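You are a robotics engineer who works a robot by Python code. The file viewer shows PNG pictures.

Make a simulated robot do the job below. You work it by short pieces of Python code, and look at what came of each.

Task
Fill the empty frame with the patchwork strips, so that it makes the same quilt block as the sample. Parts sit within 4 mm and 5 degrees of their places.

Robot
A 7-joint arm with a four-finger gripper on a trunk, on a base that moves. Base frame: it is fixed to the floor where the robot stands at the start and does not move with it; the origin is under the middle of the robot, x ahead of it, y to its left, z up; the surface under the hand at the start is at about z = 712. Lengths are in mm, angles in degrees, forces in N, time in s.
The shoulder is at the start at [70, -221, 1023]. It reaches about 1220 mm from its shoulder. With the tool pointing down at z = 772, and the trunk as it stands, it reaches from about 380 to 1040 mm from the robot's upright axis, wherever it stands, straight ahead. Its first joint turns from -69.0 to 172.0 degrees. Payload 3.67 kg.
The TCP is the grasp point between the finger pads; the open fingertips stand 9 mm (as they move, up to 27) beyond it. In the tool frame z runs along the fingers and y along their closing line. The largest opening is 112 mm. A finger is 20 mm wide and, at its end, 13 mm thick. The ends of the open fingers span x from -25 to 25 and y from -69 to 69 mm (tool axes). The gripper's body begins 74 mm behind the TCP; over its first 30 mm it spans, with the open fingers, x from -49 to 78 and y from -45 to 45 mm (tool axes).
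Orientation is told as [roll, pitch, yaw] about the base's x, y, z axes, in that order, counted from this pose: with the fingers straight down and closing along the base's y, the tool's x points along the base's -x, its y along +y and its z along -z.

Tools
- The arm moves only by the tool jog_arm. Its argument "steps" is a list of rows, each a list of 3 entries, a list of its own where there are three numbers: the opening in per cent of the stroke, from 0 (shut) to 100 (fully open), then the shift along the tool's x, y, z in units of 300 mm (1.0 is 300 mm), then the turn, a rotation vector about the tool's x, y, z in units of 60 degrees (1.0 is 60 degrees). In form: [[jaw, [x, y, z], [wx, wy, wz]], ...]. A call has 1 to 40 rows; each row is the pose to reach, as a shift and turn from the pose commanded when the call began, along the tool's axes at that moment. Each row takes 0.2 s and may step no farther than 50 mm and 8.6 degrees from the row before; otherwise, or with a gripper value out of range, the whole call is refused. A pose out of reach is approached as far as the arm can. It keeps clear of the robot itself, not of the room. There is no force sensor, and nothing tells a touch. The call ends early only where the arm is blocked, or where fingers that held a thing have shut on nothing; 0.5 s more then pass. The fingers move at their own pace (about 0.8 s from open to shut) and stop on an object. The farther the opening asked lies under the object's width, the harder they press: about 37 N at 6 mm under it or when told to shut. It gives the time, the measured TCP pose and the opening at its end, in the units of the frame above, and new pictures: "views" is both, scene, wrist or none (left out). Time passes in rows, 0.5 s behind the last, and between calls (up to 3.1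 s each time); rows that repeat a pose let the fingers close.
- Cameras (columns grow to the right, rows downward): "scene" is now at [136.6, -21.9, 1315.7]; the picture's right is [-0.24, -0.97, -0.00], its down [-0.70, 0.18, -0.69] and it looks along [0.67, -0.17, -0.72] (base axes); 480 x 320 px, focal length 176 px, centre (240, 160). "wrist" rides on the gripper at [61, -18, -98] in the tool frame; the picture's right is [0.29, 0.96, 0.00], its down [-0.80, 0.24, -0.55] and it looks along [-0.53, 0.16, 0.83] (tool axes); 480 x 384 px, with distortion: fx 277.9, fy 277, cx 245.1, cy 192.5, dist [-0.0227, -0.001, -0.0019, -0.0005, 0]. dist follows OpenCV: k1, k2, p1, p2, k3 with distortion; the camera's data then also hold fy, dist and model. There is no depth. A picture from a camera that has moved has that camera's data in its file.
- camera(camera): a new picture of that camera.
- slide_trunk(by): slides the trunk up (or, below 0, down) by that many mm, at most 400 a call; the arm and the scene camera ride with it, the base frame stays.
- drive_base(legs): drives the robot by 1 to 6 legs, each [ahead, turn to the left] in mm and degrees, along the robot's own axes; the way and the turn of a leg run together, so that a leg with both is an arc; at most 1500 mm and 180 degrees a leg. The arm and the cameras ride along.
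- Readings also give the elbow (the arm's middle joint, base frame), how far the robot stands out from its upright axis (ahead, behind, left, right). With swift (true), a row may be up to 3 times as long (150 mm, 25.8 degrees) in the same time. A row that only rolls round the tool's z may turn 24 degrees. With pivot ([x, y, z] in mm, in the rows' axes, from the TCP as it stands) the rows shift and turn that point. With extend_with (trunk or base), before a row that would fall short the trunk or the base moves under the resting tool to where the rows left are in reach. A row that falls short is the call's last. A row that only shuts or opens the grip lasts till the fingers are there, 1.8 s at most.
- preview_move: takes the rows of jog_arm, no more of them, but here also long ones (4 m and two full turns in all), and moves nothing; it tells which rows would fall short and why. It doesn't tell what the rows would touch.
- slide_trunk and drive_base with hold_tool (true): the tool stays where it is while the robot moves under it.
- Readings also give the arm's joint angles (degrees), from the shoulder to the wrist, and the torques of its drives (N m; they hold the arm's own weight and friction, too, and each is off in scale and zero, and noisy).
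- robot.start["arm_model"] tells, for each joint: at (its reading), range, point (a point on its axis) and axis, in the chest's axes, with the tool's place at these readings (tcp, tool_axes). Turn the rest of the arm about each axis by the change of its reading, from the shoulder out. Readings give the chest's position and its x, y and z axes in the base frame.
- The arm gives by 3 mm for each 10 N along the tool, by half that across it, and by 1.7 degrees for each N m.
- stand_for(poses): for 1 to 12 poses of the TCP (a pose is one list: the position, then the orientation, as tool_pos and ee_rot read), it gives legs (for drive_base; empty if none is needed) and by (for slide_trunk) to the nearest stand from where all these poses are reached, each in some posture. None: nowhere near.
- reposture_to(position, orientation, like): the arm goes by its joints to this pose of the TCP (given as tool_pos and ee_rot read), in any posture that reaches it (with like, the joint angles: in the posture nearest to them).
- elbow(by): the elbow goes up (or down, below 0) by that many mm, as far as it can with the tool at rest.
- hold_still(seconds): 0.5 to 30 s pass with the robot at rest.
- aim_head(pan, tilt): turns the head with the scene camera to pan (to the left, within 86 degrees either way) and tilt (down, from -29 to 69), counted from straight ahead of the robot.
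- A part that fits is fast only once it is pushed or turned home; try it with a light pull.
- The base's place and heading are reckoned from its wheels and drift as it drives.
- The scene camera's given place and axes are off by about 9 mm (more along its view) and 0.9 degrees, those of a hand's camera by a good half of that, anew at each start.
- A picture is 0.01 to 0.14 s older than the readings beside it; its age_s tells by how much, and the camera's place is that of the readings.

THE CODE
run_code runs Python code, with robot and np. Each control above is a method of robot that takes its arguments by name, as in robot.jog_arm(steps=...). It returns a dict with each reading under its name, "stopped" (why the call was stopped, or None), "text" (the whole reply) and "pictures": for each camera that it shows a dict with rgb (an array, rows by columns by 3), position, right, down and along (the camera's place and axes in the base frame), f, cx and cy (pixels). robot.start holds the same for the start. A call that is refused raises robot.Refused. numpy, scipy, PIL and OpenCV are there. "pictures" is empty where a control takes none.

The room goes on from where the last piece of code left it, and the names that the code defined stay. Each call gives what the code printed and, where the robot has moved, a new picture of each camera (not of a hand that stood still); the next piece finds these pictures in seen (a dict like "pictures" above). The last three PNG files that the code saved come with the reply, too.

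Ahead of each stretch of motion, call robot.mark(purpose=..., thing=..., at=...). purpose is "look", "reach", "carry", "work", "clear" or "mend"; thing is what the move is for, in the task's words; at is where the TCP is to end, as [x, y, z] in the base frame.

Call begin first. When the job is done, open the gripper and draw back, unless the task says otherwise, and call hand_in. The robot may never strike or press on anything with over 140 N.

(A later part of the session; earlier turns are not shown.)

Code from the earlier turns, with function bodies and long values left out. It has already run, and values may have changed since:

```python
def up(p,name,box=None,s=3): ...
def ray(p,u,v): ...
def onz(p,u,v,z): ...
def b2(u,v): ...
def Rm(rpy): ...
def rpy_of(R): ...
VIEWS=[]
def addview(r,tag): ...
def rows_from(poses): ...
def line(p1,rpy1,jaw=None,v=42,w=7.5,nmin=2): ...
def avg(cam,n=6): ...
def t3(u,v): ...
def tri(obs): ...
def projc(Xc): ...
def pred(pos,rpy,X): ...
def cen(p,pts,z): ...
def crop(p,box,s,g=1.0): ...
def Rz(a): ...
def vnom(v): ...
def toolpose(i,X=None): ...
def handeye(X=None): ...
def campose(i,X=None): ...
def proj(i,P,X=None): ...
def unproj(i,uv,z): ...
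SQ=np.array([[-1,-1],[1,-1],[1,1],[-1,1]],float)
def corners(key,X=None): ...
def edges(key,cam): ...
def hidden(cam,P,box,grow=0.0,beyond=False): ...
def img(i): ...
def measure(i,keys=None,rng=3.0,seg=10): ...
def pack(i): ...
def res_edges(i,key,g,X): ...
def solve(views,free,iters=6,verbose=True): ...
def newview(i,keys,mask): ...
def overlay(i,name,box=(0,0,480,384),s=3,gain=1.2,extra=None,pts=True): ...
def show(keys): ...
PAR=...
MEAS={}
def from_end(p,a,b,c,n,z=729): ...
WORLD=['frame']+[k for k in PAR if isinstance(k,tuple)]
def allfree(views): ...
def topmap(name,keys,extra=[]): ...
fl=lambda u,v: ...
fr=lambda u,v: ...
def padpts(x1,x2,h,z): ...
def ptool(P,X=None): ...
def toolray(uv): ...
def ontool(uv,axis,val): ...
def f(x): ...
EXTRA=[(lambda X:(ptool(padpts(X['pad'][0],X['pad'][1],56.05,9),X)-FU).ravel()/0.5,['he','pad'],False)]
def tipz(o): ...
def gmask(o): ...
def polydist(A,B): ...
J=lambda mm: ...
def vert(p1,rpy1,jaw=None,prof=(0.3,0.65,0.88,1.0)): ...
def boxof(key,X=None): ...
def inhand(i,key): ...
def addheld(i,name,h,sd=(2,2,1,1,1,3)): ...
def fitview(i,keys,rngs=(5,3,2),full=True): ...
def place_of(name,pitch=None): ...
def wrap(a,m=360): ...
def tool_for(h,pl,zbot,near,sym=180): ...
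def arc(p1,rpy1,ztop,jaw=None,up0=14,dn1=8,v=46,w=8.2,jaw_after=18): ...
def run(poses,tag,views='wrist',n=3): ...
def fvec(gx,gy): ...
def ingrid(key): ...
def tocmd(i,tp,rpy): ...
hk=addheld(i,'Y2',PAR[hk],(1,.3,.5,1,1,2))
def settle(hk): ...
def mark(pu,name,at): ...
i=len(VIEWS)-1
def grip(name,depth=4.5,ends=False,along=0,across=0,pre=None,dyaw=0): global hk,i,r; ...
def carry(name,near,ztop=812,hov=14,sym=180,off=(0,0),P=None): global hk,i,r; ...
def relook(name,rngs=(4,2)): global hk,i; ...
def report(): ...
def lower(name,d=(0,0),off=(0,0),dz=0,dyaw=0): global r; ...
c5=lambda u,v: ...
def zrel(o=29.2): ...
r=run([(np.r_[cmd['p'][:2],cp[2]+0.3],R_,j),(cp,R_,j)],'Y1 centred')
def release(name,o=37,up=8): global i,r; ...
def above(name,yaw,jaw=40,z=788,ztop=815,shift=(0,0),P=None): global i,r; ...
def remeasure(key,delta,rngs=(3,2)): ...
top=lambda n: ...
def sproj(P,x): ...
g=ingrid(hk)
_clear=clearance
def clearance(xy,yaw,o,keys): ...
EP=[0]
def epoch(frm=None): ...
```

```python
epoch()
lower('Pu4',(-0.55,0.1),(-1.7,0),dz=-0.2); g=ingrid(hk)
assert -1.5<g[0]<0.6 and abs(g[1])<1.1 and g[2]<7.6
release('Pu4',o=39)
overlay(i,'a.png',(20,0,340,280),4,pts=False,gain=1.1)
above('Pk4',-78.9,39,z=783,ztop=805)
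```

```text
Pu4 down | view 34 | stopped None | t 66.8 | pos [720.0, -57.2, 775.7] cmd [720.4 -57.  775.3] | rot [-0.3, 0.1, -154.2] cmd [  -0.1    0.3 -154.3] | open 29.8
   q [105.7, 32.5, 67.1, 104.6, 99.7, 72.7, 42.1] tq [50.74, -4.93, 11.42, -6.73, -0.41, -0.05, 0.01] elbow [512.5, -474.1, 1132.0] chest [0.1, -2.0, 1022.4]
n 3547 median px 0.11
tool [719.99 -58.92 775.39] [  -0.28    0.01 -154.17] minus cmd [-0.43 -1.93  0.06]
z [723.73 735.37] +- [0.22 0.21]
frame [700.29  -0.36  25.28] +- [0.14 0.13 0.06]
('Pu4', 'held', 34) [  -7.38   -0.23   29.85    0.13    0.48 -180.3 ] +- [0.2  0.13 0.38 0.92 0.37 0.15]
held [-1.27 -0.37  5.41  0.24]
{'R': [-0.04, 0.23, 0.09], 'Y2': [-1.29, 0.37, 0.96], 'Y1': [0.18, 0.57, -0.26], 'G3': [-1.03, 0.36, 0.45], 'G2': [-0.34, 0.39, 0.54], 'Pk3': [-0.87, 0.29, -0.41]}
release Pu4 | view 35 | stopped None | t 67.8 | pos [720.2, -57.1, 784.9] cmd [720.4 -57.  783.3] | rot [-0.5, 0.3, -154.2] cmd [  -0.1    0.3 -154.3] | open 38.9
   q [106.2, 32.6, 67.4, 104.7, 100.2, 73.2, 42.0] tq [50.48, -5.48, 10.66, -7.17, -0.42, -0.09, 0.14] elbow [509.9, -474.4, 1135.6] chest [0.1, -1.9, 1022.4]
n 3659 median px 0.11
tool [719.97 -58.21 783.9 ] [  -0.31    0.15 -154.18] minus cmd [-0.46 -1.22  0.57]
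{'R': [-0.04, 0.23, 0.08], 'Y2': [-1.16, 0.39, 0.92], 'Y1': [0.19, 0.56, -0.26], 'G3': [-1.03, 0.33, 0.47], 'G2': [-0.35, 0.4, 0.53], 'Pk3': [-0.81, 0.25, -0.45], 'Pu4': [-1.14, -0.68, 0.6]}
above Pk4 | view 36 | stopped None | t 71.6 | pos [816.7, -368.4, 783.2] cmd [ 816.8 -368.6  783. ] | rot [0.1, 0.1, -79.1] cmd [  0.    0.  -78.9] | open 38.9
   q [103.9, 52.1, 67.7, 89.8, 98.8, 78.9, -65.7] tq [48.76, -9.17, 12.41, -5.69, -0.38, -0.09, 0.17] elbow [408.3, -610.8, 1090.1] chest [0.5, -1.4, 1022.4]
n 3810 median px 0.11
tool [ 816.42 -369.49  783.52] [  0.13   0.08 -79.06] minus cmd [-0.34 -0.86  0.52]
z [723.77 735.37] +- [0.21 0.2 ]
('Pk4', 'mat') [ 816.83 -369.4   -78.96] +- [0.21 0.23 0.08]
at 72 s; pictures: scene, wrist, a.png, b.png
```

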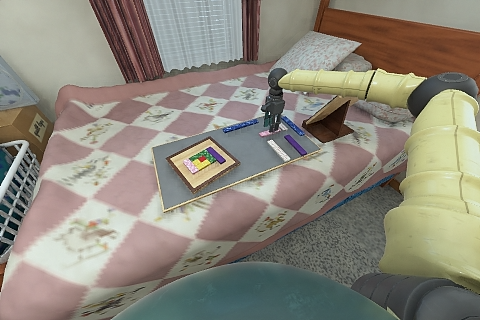

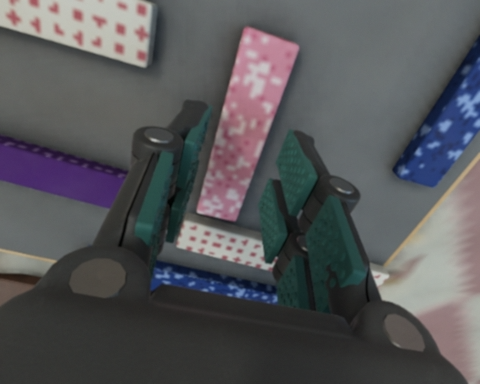

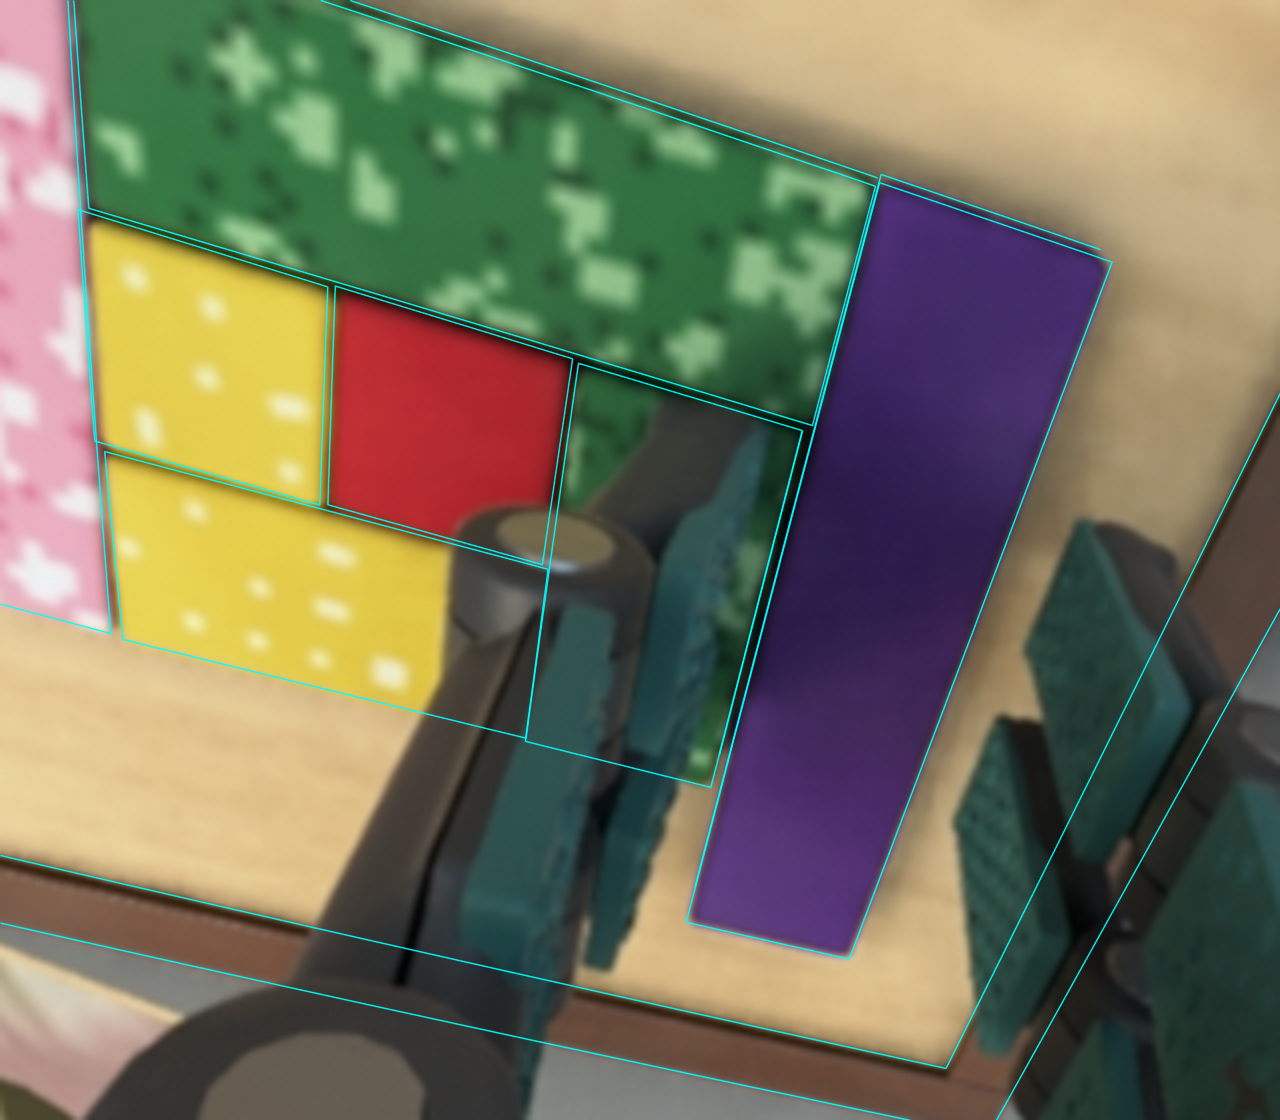

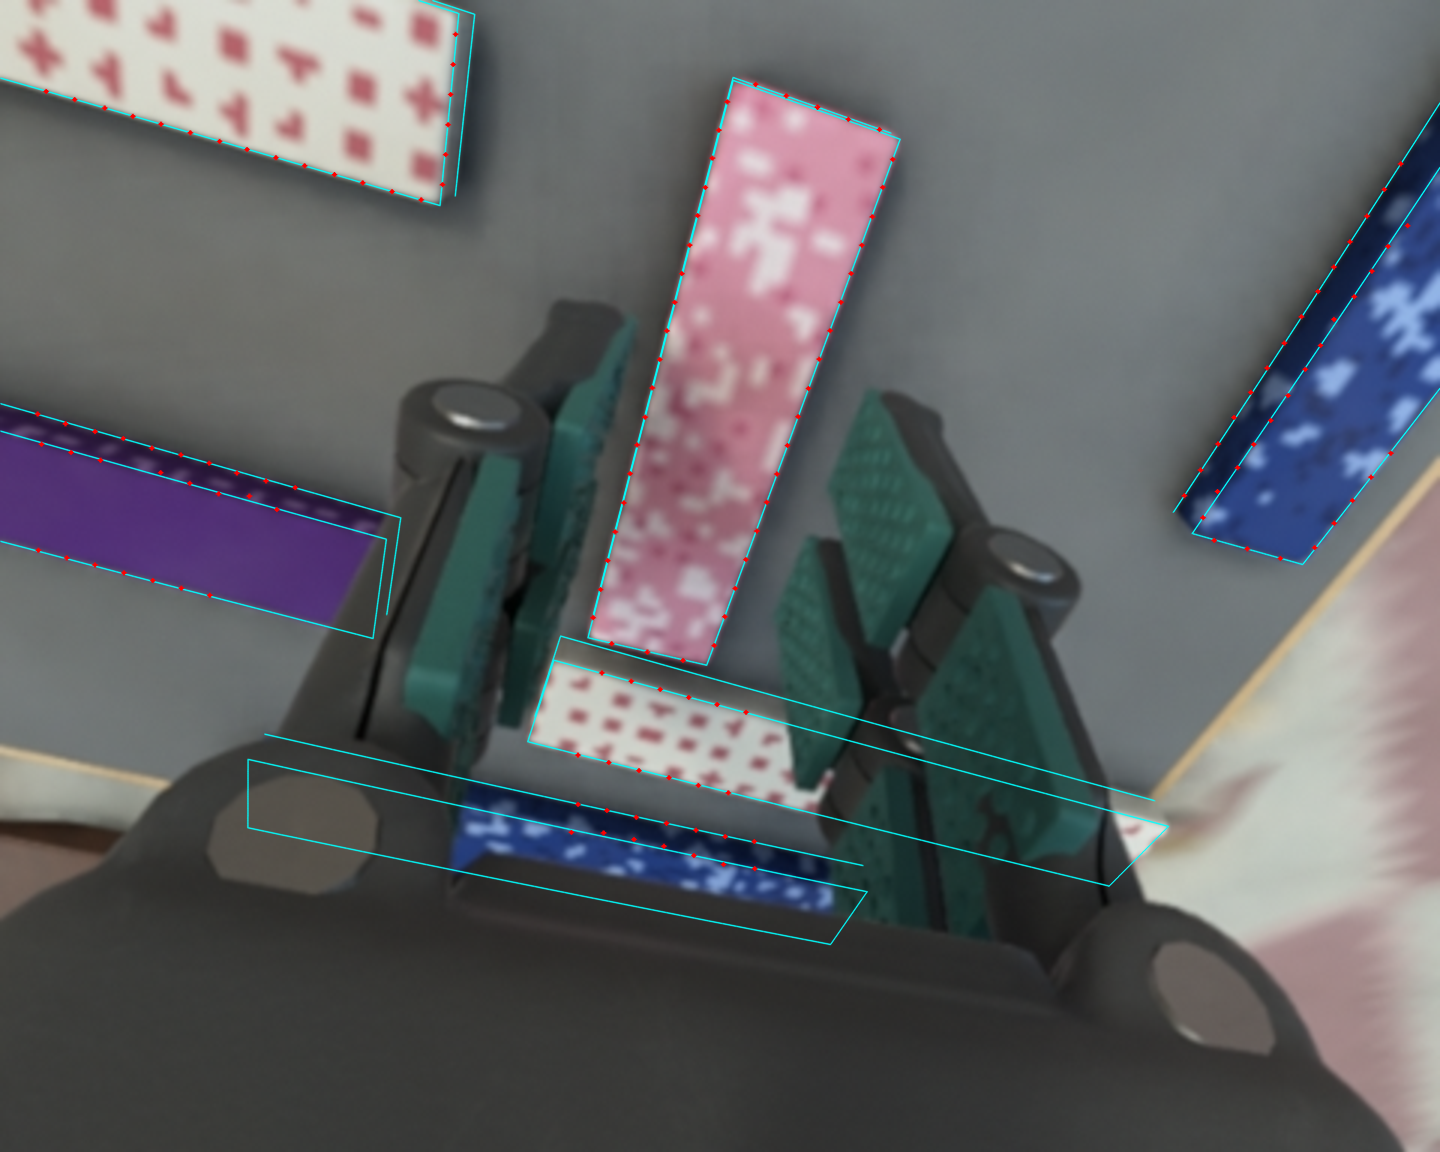

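```python
grip('Pk4',depth=1.7)
assert 28<r['opening']<31 and not r['stopped']
carry('Pk4',-65,804,hov=12,off=(1.5,2)); overlay(i,'a.png',gain=1.1)
```

```text
grip at [ 816.8 -369.4  758.3] -79.0 {('Pk4', -1): 4.9, ('Pk4', 1): 4.9}
grip Pk4 | view 37 | stopped None | t 73.5 | pos [816.2, -368.9, 758.2] cmd [ 817.2 -368.5  757.8] | rot [-0.3, 0.0, -79.1] cmd [ -0.1  -0.1 -78.8] | open 29.5
   q [102.5, 51.7, 66.9, 89.4, 98.1, 77.2, -65.7] tq [47.56, -8.24, 11.66, -5.89, -0.53, -0.32, 0.17] elbow [411.4, -608.9, 1084.5] chest [0.5, -1.3, 1022.4]
n 3917 median px 0.11
tool [ 816.94 -369.62  758.63] [ -0.24   0.03 -79.01] minus cmd [-0.23 -1.07  0.86]
('Pk4', 'held', 37) [ 0.12 -0.18 29.72  0.34 -0.03 -0.25] +- [0.17 0.14 0.4  0.9  0.31 0.15]
grip depth 1.36
Pk4 above place | view 38 | stopped None | t 77.2 | pos [636.3, -10.7, 787.2] cmd [637.8 -10.6 787.3] | rot [-0.1, 0.2, -64.6] cmd [  0.    0.  -64.5] | open 29.5
   q [104.4, 31.5, 71.7, 114.3, 97.3, 75.3, -35.7] tq [47.92, -3.81, 11.06, -5.75, -0.37, -0.27, 0.1] elbow [519.2, -461.6, 1125.3] chest [0.4, -1.1, 1021.9]
n 4031 median px 0.11
tool [637.2  -11.63 787.4 ] [  0.08   0.04 -64.42] minus cmd [-0.61 -1.05  0.11]
z [723.78 735.41] +- [0.2 0.2]
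frame [700.24  -0.4   25.29] +- [0.13 0.13 0.06]
('Pk4', 'held', 38) [-0.21 -0.17 30.1  -0.04 -0.32 -0.11] +- [0.16 0.13 0.33 0.89 0.3  0.15]
held [ 1.63  2.09 17.11  0.18]
{'R': [-0.03, 0.21, 0.08], 'Y2': [-1.07, 0.24, 0.89], 'Y1': [0.19, 0.54, -0.25], 'G3': [-1.01, 0.09, 0.42], 'G2': [-0.32, 0.37, 0.53], 'Pk3': [-0.8, 0.03, -0.46], 'Pu4': [-1.1, -0.85, 0.6]}
at 77 s; pictures: scene, wrist, a.png
```

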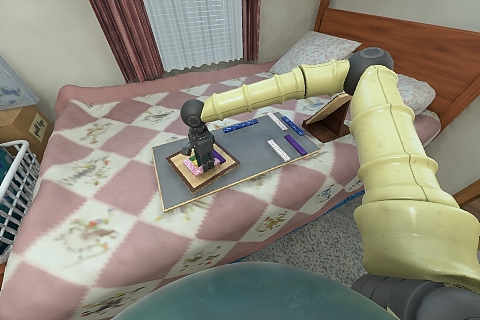

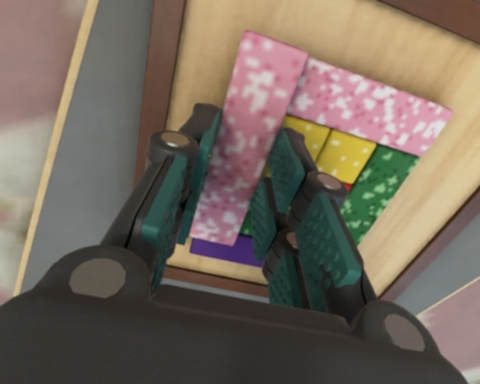

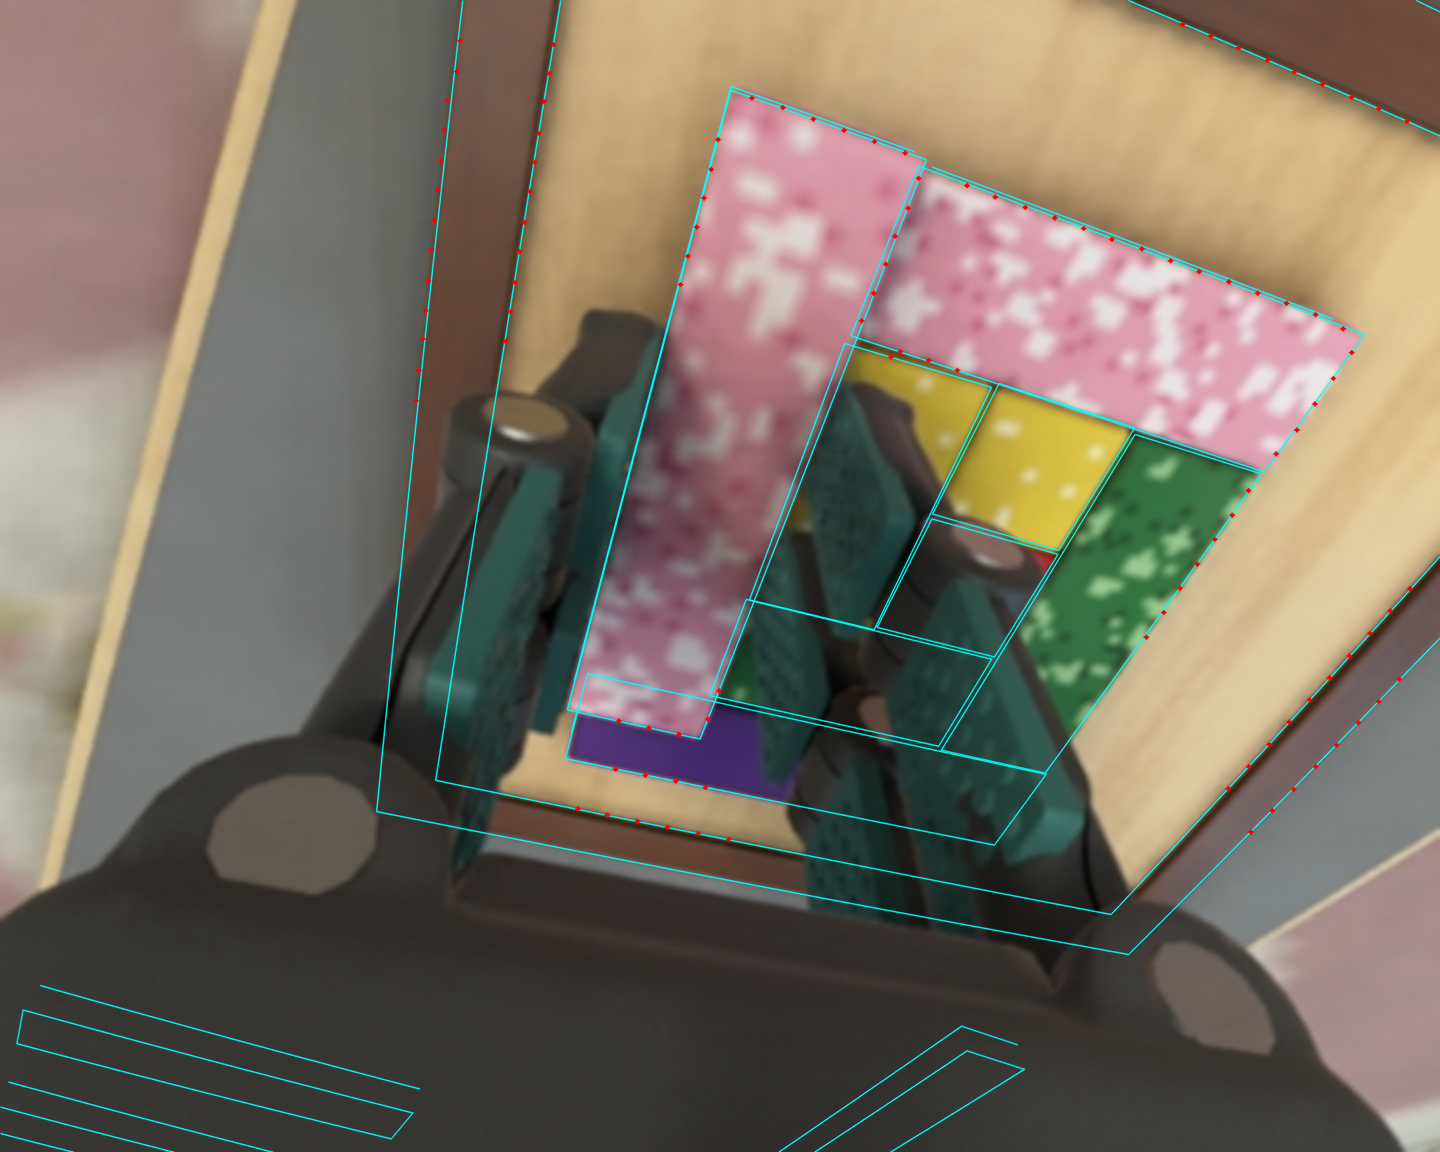

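```python
epoch()
lower('Pk4',(-0.3,0.0),(0.6,1.9),dz=-0.2); g=ingrid(hk)
assert -1.4<g[0]<0.8 and abs(g[1])<1.0 and g[2]<7.6
release('Pk4',o=39)
overlay(i,'a.png',(150,0,470,280),4,pts=False,gain=1.1)
above('Pu5',-171.6,39,z=783,ztop=805)
```

```text
Pk4 down | view 39 | stopped None | t 78.2 | pos [639.3, -11.0, 778.5] cmd [640.6 -11.4 776. ] | rot [-0.2, 0.2, -64.6] cmd [ -0.1  -0.  -64.6] | open 29.5
   q [103.8, 31.3, 71.1, 113.9, 96.5, 74.7, -35.8] tq [49.0, -3.51, 11.05, -4.83, -0.53, -0.16, 0.11] elbow [522.4, -459.6, 1120.6] chest [0.6, -1.0, 1021.9]
n 4141 median px 0.11
tool [639.82 -12.15 776.25] [ -0.03   0.06 -64.44] minus cmd [-0.73 -0.75  0.21]
z [723.81 735.47] +- [0.2  0.19]
frame [700.22  -0.41  25.29] +- [0.13 0.12 0.06]
('Pk4', 'held', 39) [-0.21 -0.13 30.31 -0.25 -0.54 -0.18] +- [0.16 0.13 0.33 0.89 0.3  0.15]
held [ 0.05 -0.06  5.69  0.1 ]
{'R': [-0.03, 0.19, 0.08], 'Y2': [-1.08, 0.13, 0.87], 'Y1': [0.2, 0.35, -0.23], 'G3': [-0.99, -0.12, 0.47], 'G2': [-0.31, 0.36, 0.54], 'Pk3': [-0.87, -0.17, -0.41], 'Pu4': [-1.22, -0.92, 0.64]}
release Pk4 | view 40 | stopped None | t 79.3 | pos [639.6, -12.9, 785.8] cmd [640.6 -11.4 784. ] | rot [-0.1, 0.2, -64.6] cmd [ -0.1  -0.  -64.6] | open 38.8
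   q [104.4, 31.5, 71.4, 114.0, 97.2, 75.1, -35.9] tq [48.66, -3.65, 10.65, -5.6, -0.51, -0.1, 0.18] elbow [520.0, -460.7, 1125.8] chest [0.6, -1.1, 1021.9]
n 4266 median px 0.11
tool [639.7  -12.78 784.81] [  0.04   0.15 -64.45] minus cmd [-0.86 -1.38  0.77]
{'R': [-0.02, 0.19, 0.08], 'Y2': [-1.09, 0.08, 0.87], 'Y1': [0.19, 0.32, -0.23], 'G3': [-0.98, -0.18, 0.53], 'G2': [-0.4, 0.34, 0.59], 'Pk3': [-0.95, -0.24, -0.35], 'Pu4': [-1.15, -0.98, 0.62], 'Pk4': [-0.25, -0.08, 0.34]}
above Pu5 | view 41 | stopped None | t 83.8 | pos [692.2, -451.0, 782.3] cmd [ 693.1 -450.4  783. ] | rot [-0.2, 0.1, -171.9] cmd [   0.     0.  -171.6] | open 38.8
   q [111.6, 68.2, 61.2, 105.6, 95.5, 79.6, 26.7] tq [37.45, -15.04, 11.21, -5.75, -0.39, -0.13, 0.1] elbow [286.4, -691.3, 1087.2] chest [-1.0, -0.2, 1021.7]
n 4398 median px 0.11
tool [ 693.15 -452.5   781.92] [  -0.25   -0.01 -171.78] minus cmd [ 0.03 -2.13 -1.08]
z [723.88 735.54] +- [0.2  0.19]
('Pu5', 'mat') [ 693.21 -451.23 -171.39] +- [0.24 0.22 0.09]
at 84 s; pictures: scene, wrist, a.png, b.png
```

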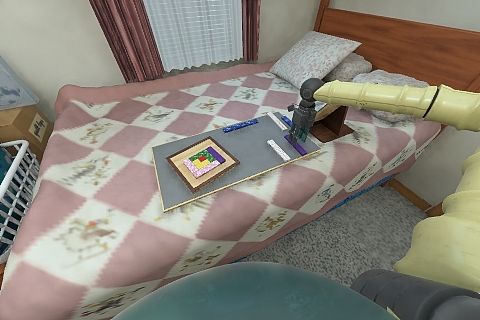

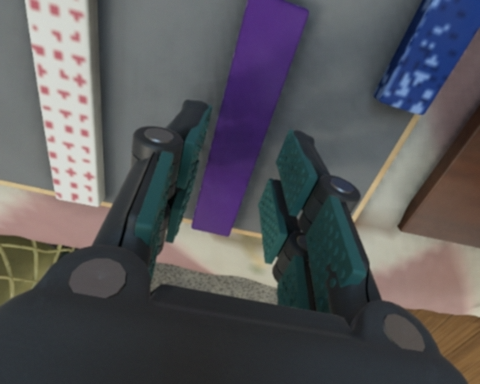

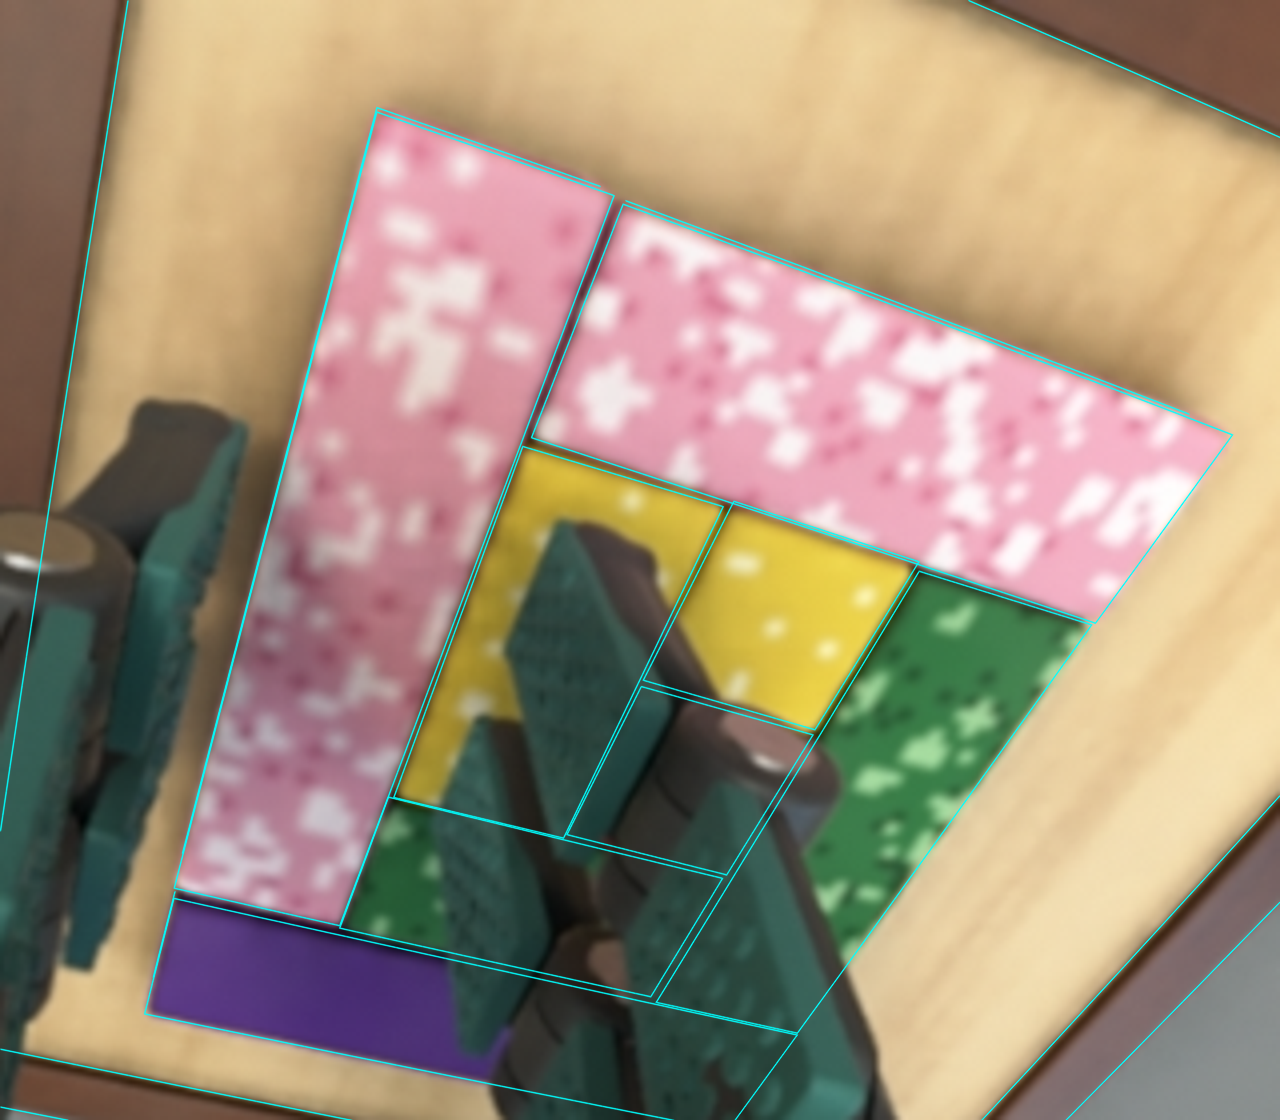

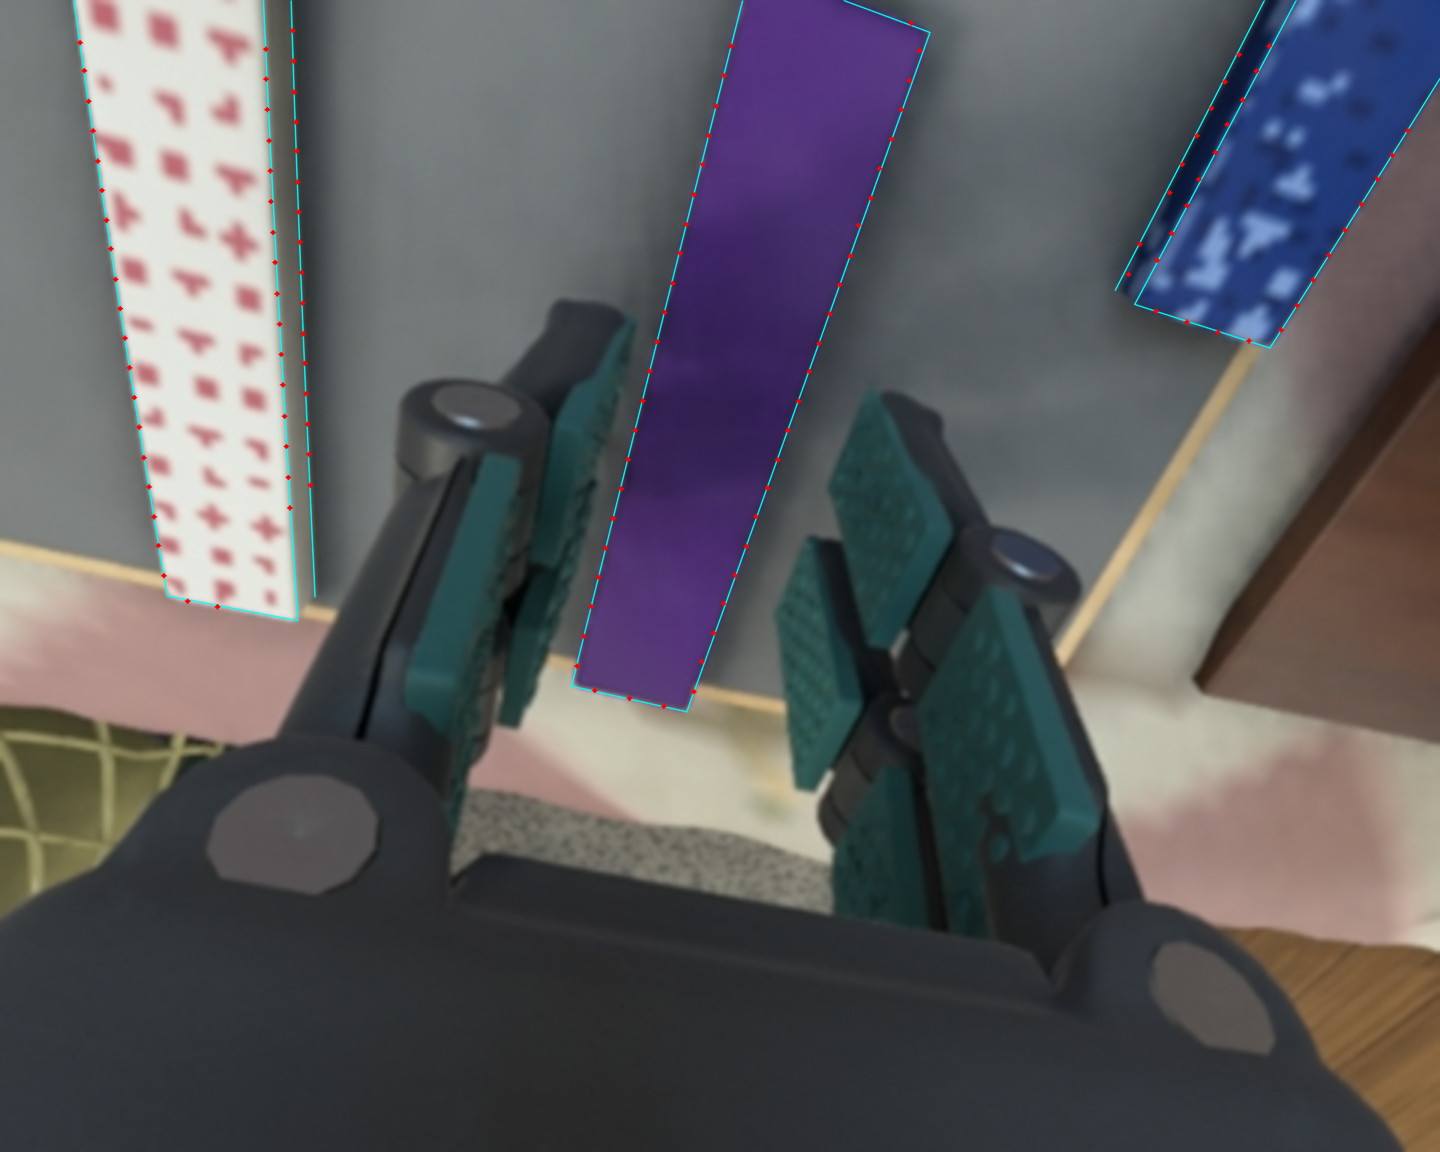

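```python
def tocmd(i,tp,rpy):
    p,R=toolpose(i); v=VIEWS[i]; e=wrap(rpy_of(R)-rpy_of(v['cR'])); d=p-v['cp']
    d=d*np.array([.75,.6,.4])+np.array([-0.4,-1.1,0.65])*np.array([.25,.4,.6])
    return np.array(tp)-d,np.array(rpy,float)-e*np.array([.3,.3,.7])
grip('Pu5',depth=1.7)
assert 28<r['opening']<31 and not r['stopped']
carry('Pu5',-245,804,hov=12,off=(0,-2.5)); overlay(i,'a.png',gain=1.1)
```

```text
grip at [ 693.2 -451.2  758.4] -171.4 {('Pu5', -1): 4.9, ('Pu5', 1): 4.9}
grip Pu5 | view 42 | stopped None | t 85.6 | pos [692.2, -449.8, 758.6] cmd [ 693.3 -449.5  758.5] | rot [0.1, -0.1, -171.4] cmd [   0.1    0.  -171.3] | open 29.7
   q [110.2, 67.6, 60.1, 105.4, 94.4, 77.6, 26.6] tq [36.13, -14.66, 11.52, -5.64, -0.57, -0.24, 0.18] elbow [289.3, -692.2, 1082.3] chest [-1.2, 0.0, 1021.8]
n 4509 median px 0.11
tool [ 693.26 -450.75  758.57] [   0.03   -0.08 -171.35] minus cmd [-0.02 -1.24  0.08]
('Pu5', 'held', 42) [-0.04 -0.27 30.27  0.09 -0.11 -0.07] +- [0.19 0.14 0.44 0.88 0.36 0.14]
grip depth 1.58
Pu5 above place | view 43 | stopped None | t 89.3 | pos [755.6, 25.2, 788.8] cmd [756.2  27.2 787.5] | rot [0.0, -0.1, 115.1] cmd [  0.    0.  115.3] | open 29.0
   q [106.4, 22.1, 66.7, 95.1, 104.4, 72.3, 132.5] tq [53.54, -2.02, 11.26, -8.14, -0.37, -0.16, 0.1] elbow [549.4, -387.1, 1148.4] chest [-1.1, 0.2, 1021.9]
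n 4634 median px 0.11
tool [756.75  25.33 788.48] [  0.12  -0.17 115.18] minus cmd [ 0.6  -1.92  0.97]
z [723.9  735.57] +- [0.19 0.18]
frame [700.22  -0.4   25.27] +- [0.12 0.12 0.06]
('Pu5', 'held', 43) [ 0.01 -0.25 30.01 -0.06 -0.24 -0.22] +- [0.14 0.11 0.34 0.9  0.32 0.12]
held [-0.79 -2.45 18.11 -0.31]
{'R': [-0.02, 0.19, 0.07], 'Y2': [-1.09, 0.08, 0.87], 'Y1': [0.18, 0.34, -0.23], 'G3': [-0.98, -0.18, 0.58], 'G2': [-0.37, 0.59, 0.52], 'Pk3': [-0.95, -0.2, -0.37], 'Pu4': [-1.05, -0.97, 0.71], 'Pk4': [-0.15, 0.07, 0.24]}
at 89 s; pictures: scene, wrist, a.png
```

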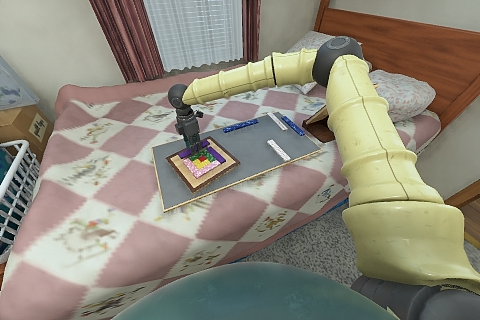

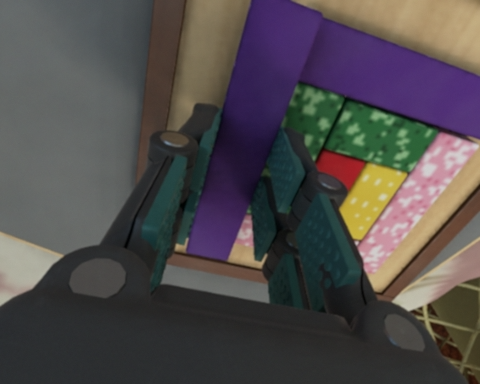

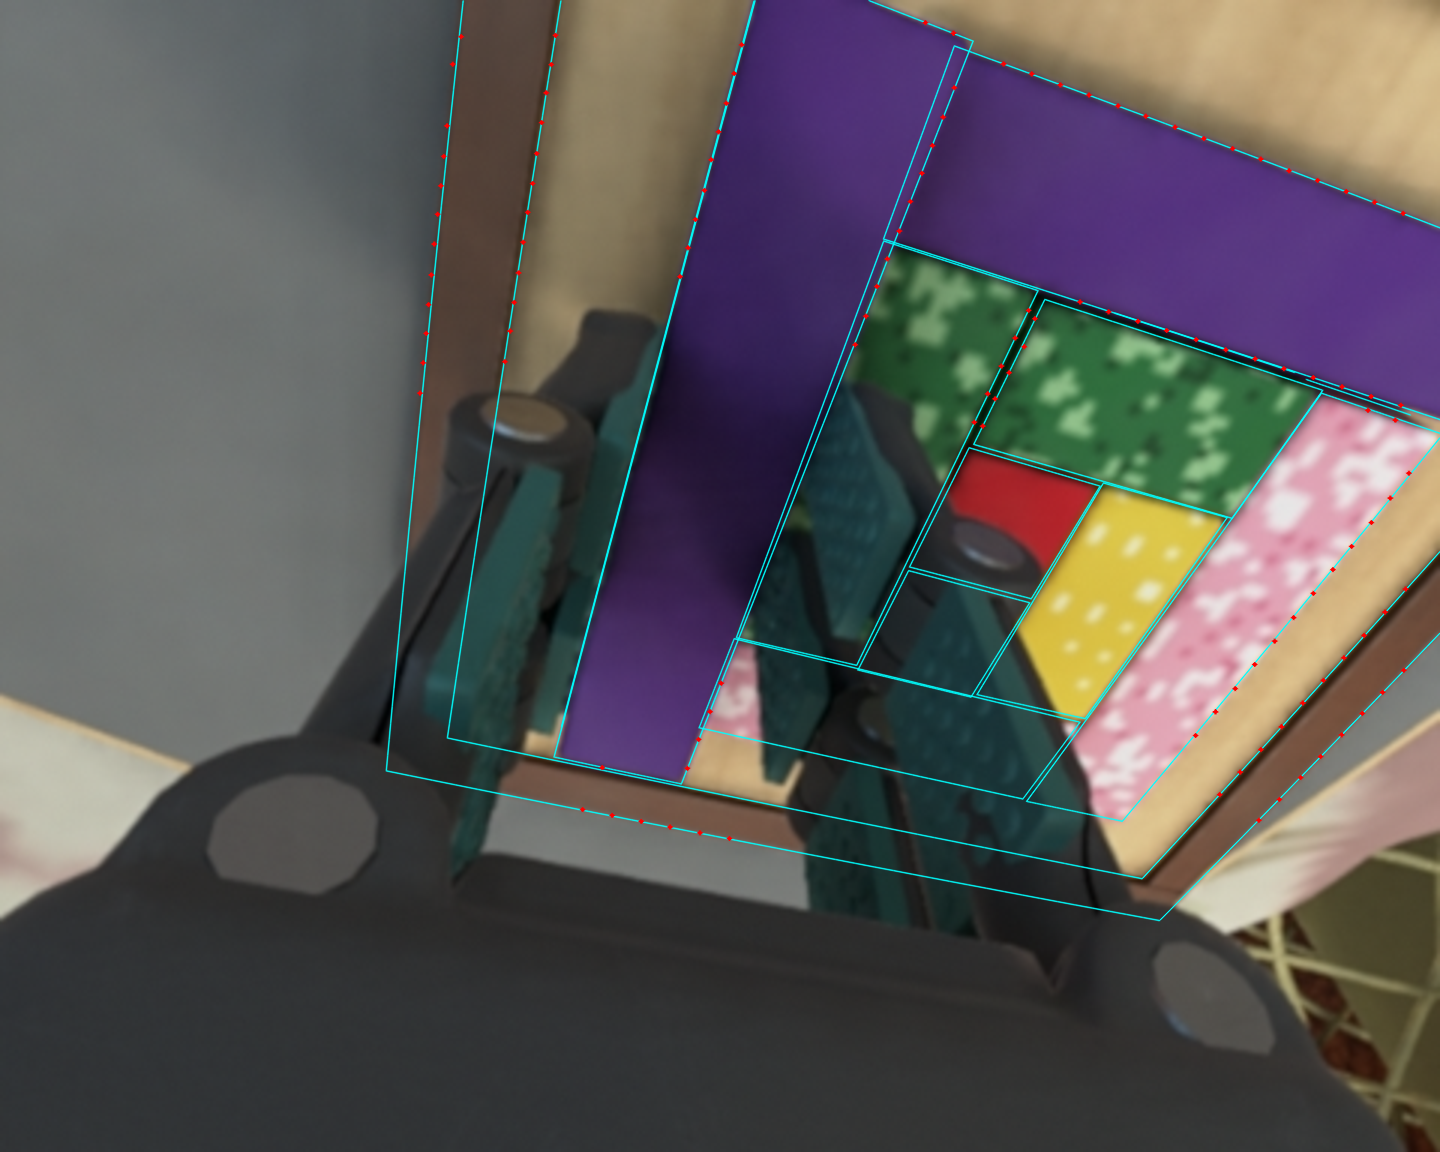

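```python
def tocmd(i,tp,rpy):
    p,R=toolpose(i); v=VIEWS[i]; e=wrap(rpy_of(R)-rpy_of(v['cR'])); d=p-v['cp']
    d=d*np.array([.85,.8,.4])+np.array([-0.4,-1.1,0.6])*np.array([.15,.2,.6])
    return np.array(tp)-d,np.array(rpy,float)-e*np.array([.3,.3,.7])
epoch()
lower('Pu5',(0,0.2),(0,-2.8),dz=-0.3); g=ingrid(hk)
assert abs(g[0])<1.1 and abs(g[1])<1.0 and g[2]<7.6
release('Pu5',o=39)
overlay(i,'a.png',(160,0,480,280),4,pts=False,gain=1.3)
above('W5',-168.6,39,z=783,ztop=805)
```

```text
Pu5 down | view 44 | stopped None | t 90.2 | pos [752.7, 26.6, 777.2] cmd [753.5  26.7 775.5] | rot [0.1, 0.0, 115.5] cmd [ -0.    0.1 115.6] | open 29.0
   q [105.8, 22.1, 66.2, 95.5, 103.7, 71.4, 132.5] tq [54.24, -3.36, 11.4, -8.02, -0.33, -0.03, 0.1] elbow [548.7, -383.5, 1138.8] chest [-1.1, 0.2, 1021.9]
n 4757 median px 0.11
tool [753.5   25.03 776.18] [  0.1   -0.22 115.71] minus cmd [ 0.02 -1.7   0.69]
z [723.91 735.62] +- [0.19 0.18]
frame [700.24  -0.38  25.27] +- [0.12 0.11 0.05]
('Pu5', 'held', 44) [ 0.05 -0.16 30.06 -0.32 -0.   -0.12] +- [0.14 0.11 0.31 0.85 0.29 0.12]
held [0.3  0.73 5.71 0.32]
{'R': [-0.01, 0.19, 0.07], 'Y2': [-1.09, 0.16, 0.85], 'Y1': [0.19, 0.36, -0.24], 'G3': [-0.98, -0.13, 0.58], 'G2': [-0.35, 0.73, 0.49], 'Pk3': [-0.93, -0.16, -0.38], 'Pu4': [-0.89, -0.95, 0.57], 'Pk4': [0.04, 0.41, 0.29]}
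release Pu5 | view 45 | stopped None | t 91.2 | pos [754.2, 25.7, 785.0] cmd [753.5  26.7 783.5] | rot [0.1, 0.0, 115.5] cmd [ -0.    0.1 115.6] | open 38.8
   q [106.3, 22.2, 66.5, 95.6, 104.1, 71.8, 132.4] tq [53.24, -3.25, 10.97, -7.96, -0.39, -0.19, 0.18] elbow [547.7, -387.6, 1145.5] chest [-1.3, 0.3, 1021.9]
n 4888 median px 0.11
tool [753.31  24.89 784.26] [  0.15  -0.23 115.67] minus cmd [-0.17 -1.84  0.77]
{'R': [-0.01, 0.2, 0.07], 'Y2': [-1.09, 0.12, 0.88], 'Y1': [0.2, 0.38, -0.25], 'G3': [-0.98, 0.19, 0.45], 'G2': [-0.33, 0.85, 0.46], 'Pk3': [-0.81, -0.13, -0.34], 'Pu4': [-0.79, -0.93, 0.5], 'Pk4': [0.15, 0.42, 0.4], 'Pu5': [0.54, 0.56, 0.3]}
above W5 | view 46 | stopped None | t 94.9 | pos [677.1, -352.7, 784.1] cmd [ 679.  -353.7  783. ] | rot [-0.1, 0.1, -168.8] cmd [   0.     0.  -168.6] | open 38.8
   q [110.3, 62.7, 62.6, 111.8, 95.2, 78.0, 35.2] tq [39.58, -13.29, 10.76, -4.86, -0.51, -0.1, 0.14] elbow [325.2, -667.7, 1098.2] chest [0.0, -1.3, 1022.9]
n 4938 median px 0.11
tool [ 678.87 -354.3   782.51] [  -0.03    0.14 -168.76] minus cmd [-0.1  -0.64 -0.49]
z [723.99 735.65] +- [0.19 0.18]
('W5', 'mat') [ 678.91 -354.61 -168.51] +- [0.2  0.19 0.06]
at 95 s; pictures: scene, wrist, a.png, b.png
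```

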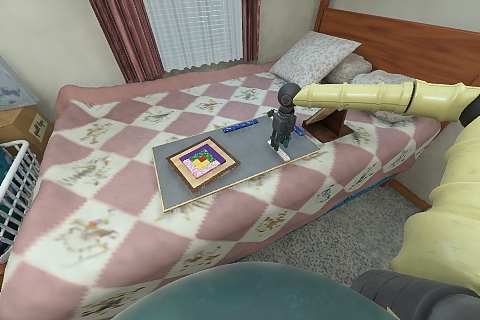

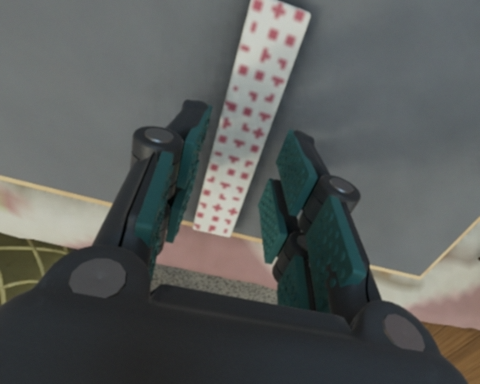

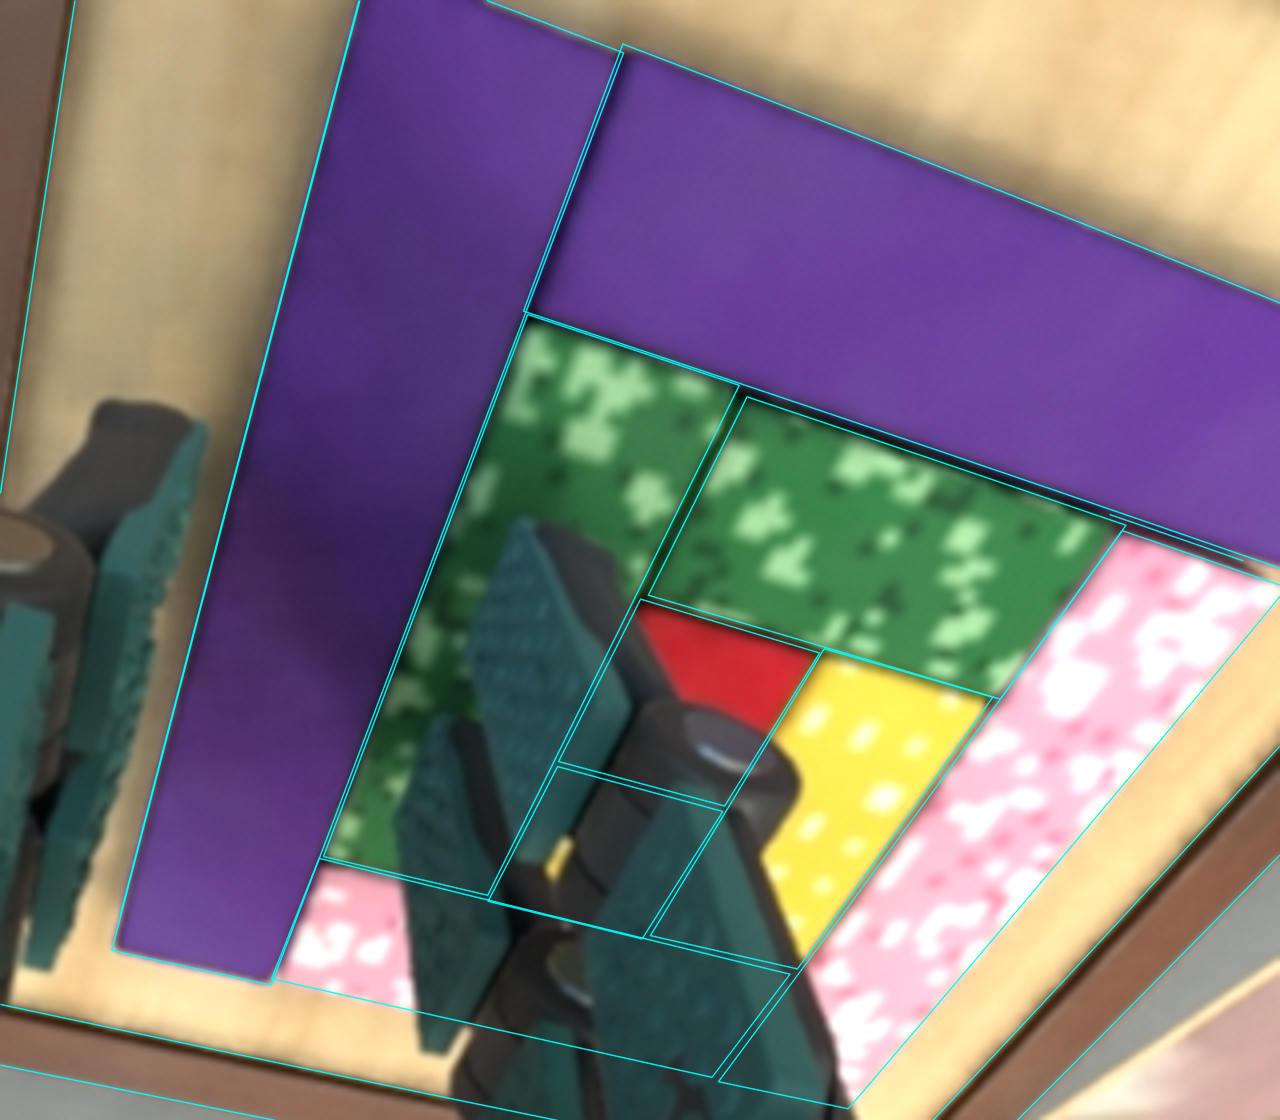

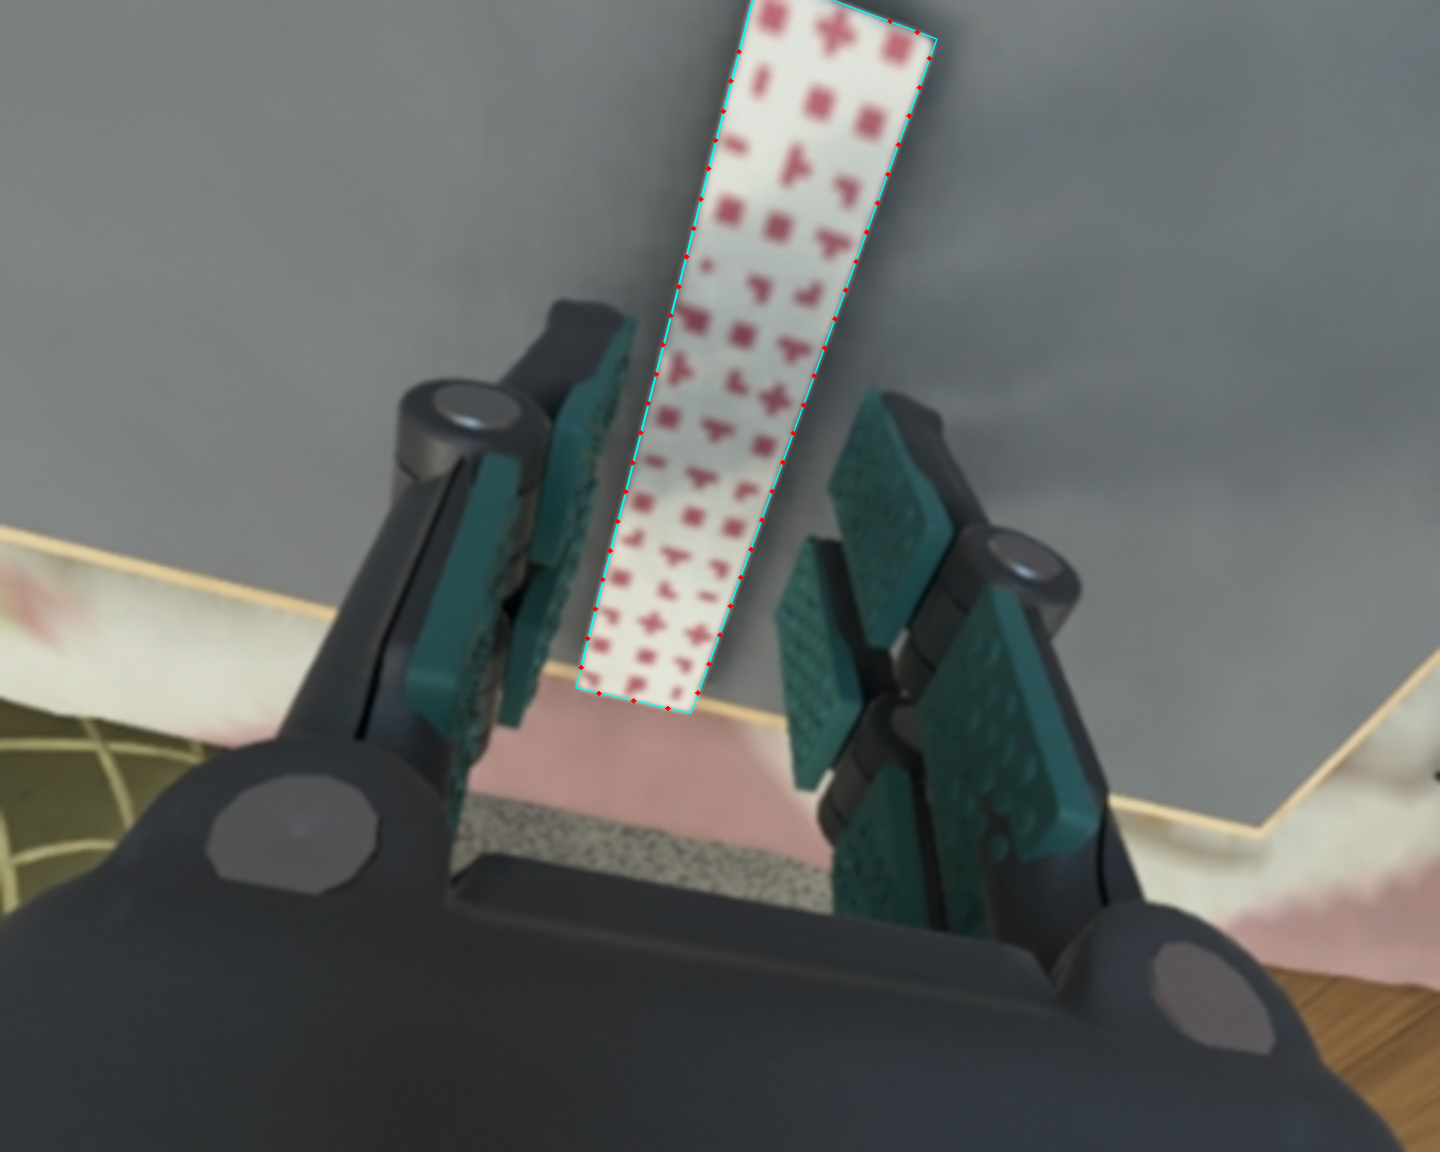

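```python
grip('W5',depth=1.7)
assert 28<r['opening']<31 and not r['stopped']
carry('W5',-155,804,hov=12,off=(2,0)); overlay(i,'a.png',gain=1.1); show(['dim','fdim','he'])
```

```text
grip at [ 678.9 -354.6  758.6] -168.5 {('W5', -1): 4.9, ('W5', 1): 4.9}
grip W5 | view 47 | stopped None | t 96.8 | pos [679.3, -354.9, 758.8] cmd [ 679.1 -353.9  758.4] | rot [-0.1, 0.0, -168.4] cmd [   0.    -0.  -168.4] | open 29.6
   q [108.9, 62.4, 61.6, 111.5, 94.0, 76.0, 34.8] tq [39.12, -12.91, 11.16, -4.58, -0.4, -0.03, 0.19] elbow [328.3, -670.9, 1093.1] chest [0.0, -1.4, 1022.9]
n 4967 median px 0.11
tool [ 679.4  -355.56  758.79] [  -0.08   -0.   -168.37] minus cmd [ 0.34 -1.67  0.39]
('W5', 'held', 47) [ 0.04 -0.17 29.01  0.22 -0.   -0.15] +- [0.14 0.12 0.35 0.9  0.27 0.11]
grip depth 1.47
W5 above place | view 48 | stopped None | t 100.5 | pos [661.1, 83.5, 790.5] cmd [661.3  83.4 787.6] | rot [-0.1, -0.3, -154.8] cmd [   0.     0.  -154.6] | open 29.6
   q [104.7, 20.2, 71.5, 105.3, 100.5, 73.9, 56.0] tq [51.81, -1.58, 11.5, -6.5, -0.4, -0.05, 0.15] elbow [557.3, -367.6, 1139.1] chest [-0.1, -0.9, 1023.1]
n 5061 median px 0.11
tool [661.21  82.83 789.24] [  -0.     -0.36 -154.63] minus cmd [-0.08 -0.56  1.63]
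z [723.95 735.63] +- [0.18 0.17]
frame [700.27  -0.38  25.28] +- [0.12 0.11 0.05]
('W5', 'held', 48) [ 0.02 -0.25 28.84  0.31  0.1  -0.19] +- [0.14 0.11 0.29 0.88 0.25 0.11]
held [ 2.39 -0.05 19.97 -0.1 ]
{'R': [-0.03, 0.19, 0.09], 'Y2': [-1.11, 0.14, 0.87], 'Y1': [0.19, 0.37, -0.26], 'G3': [-0.98, 0.23, 0.42], 'G2': [-0.48, 0.88, 0.48], 'Pk3': [-0.84, -0.13, -0.35], 'Pu4': [-0.92, -0.94, 0.51], 'Pk4': [0.06, 0.43, 0.4], 'Pu5': [0.49, 0.61, 0.33]}
dim [29.93  0.78  9.6 ] +- [0.03 0.03 0.04]
fdim [105.3  119.31   3.03] +- [0.08 0.1  0.06]
he [ 5.65  1.86 -7.88 -0.12 -0.17 -0.27] +- [0.1  0.1  0.14 0.03 0.03 0.05]
at 101 s; pictures: scene, wrist, a.png
```

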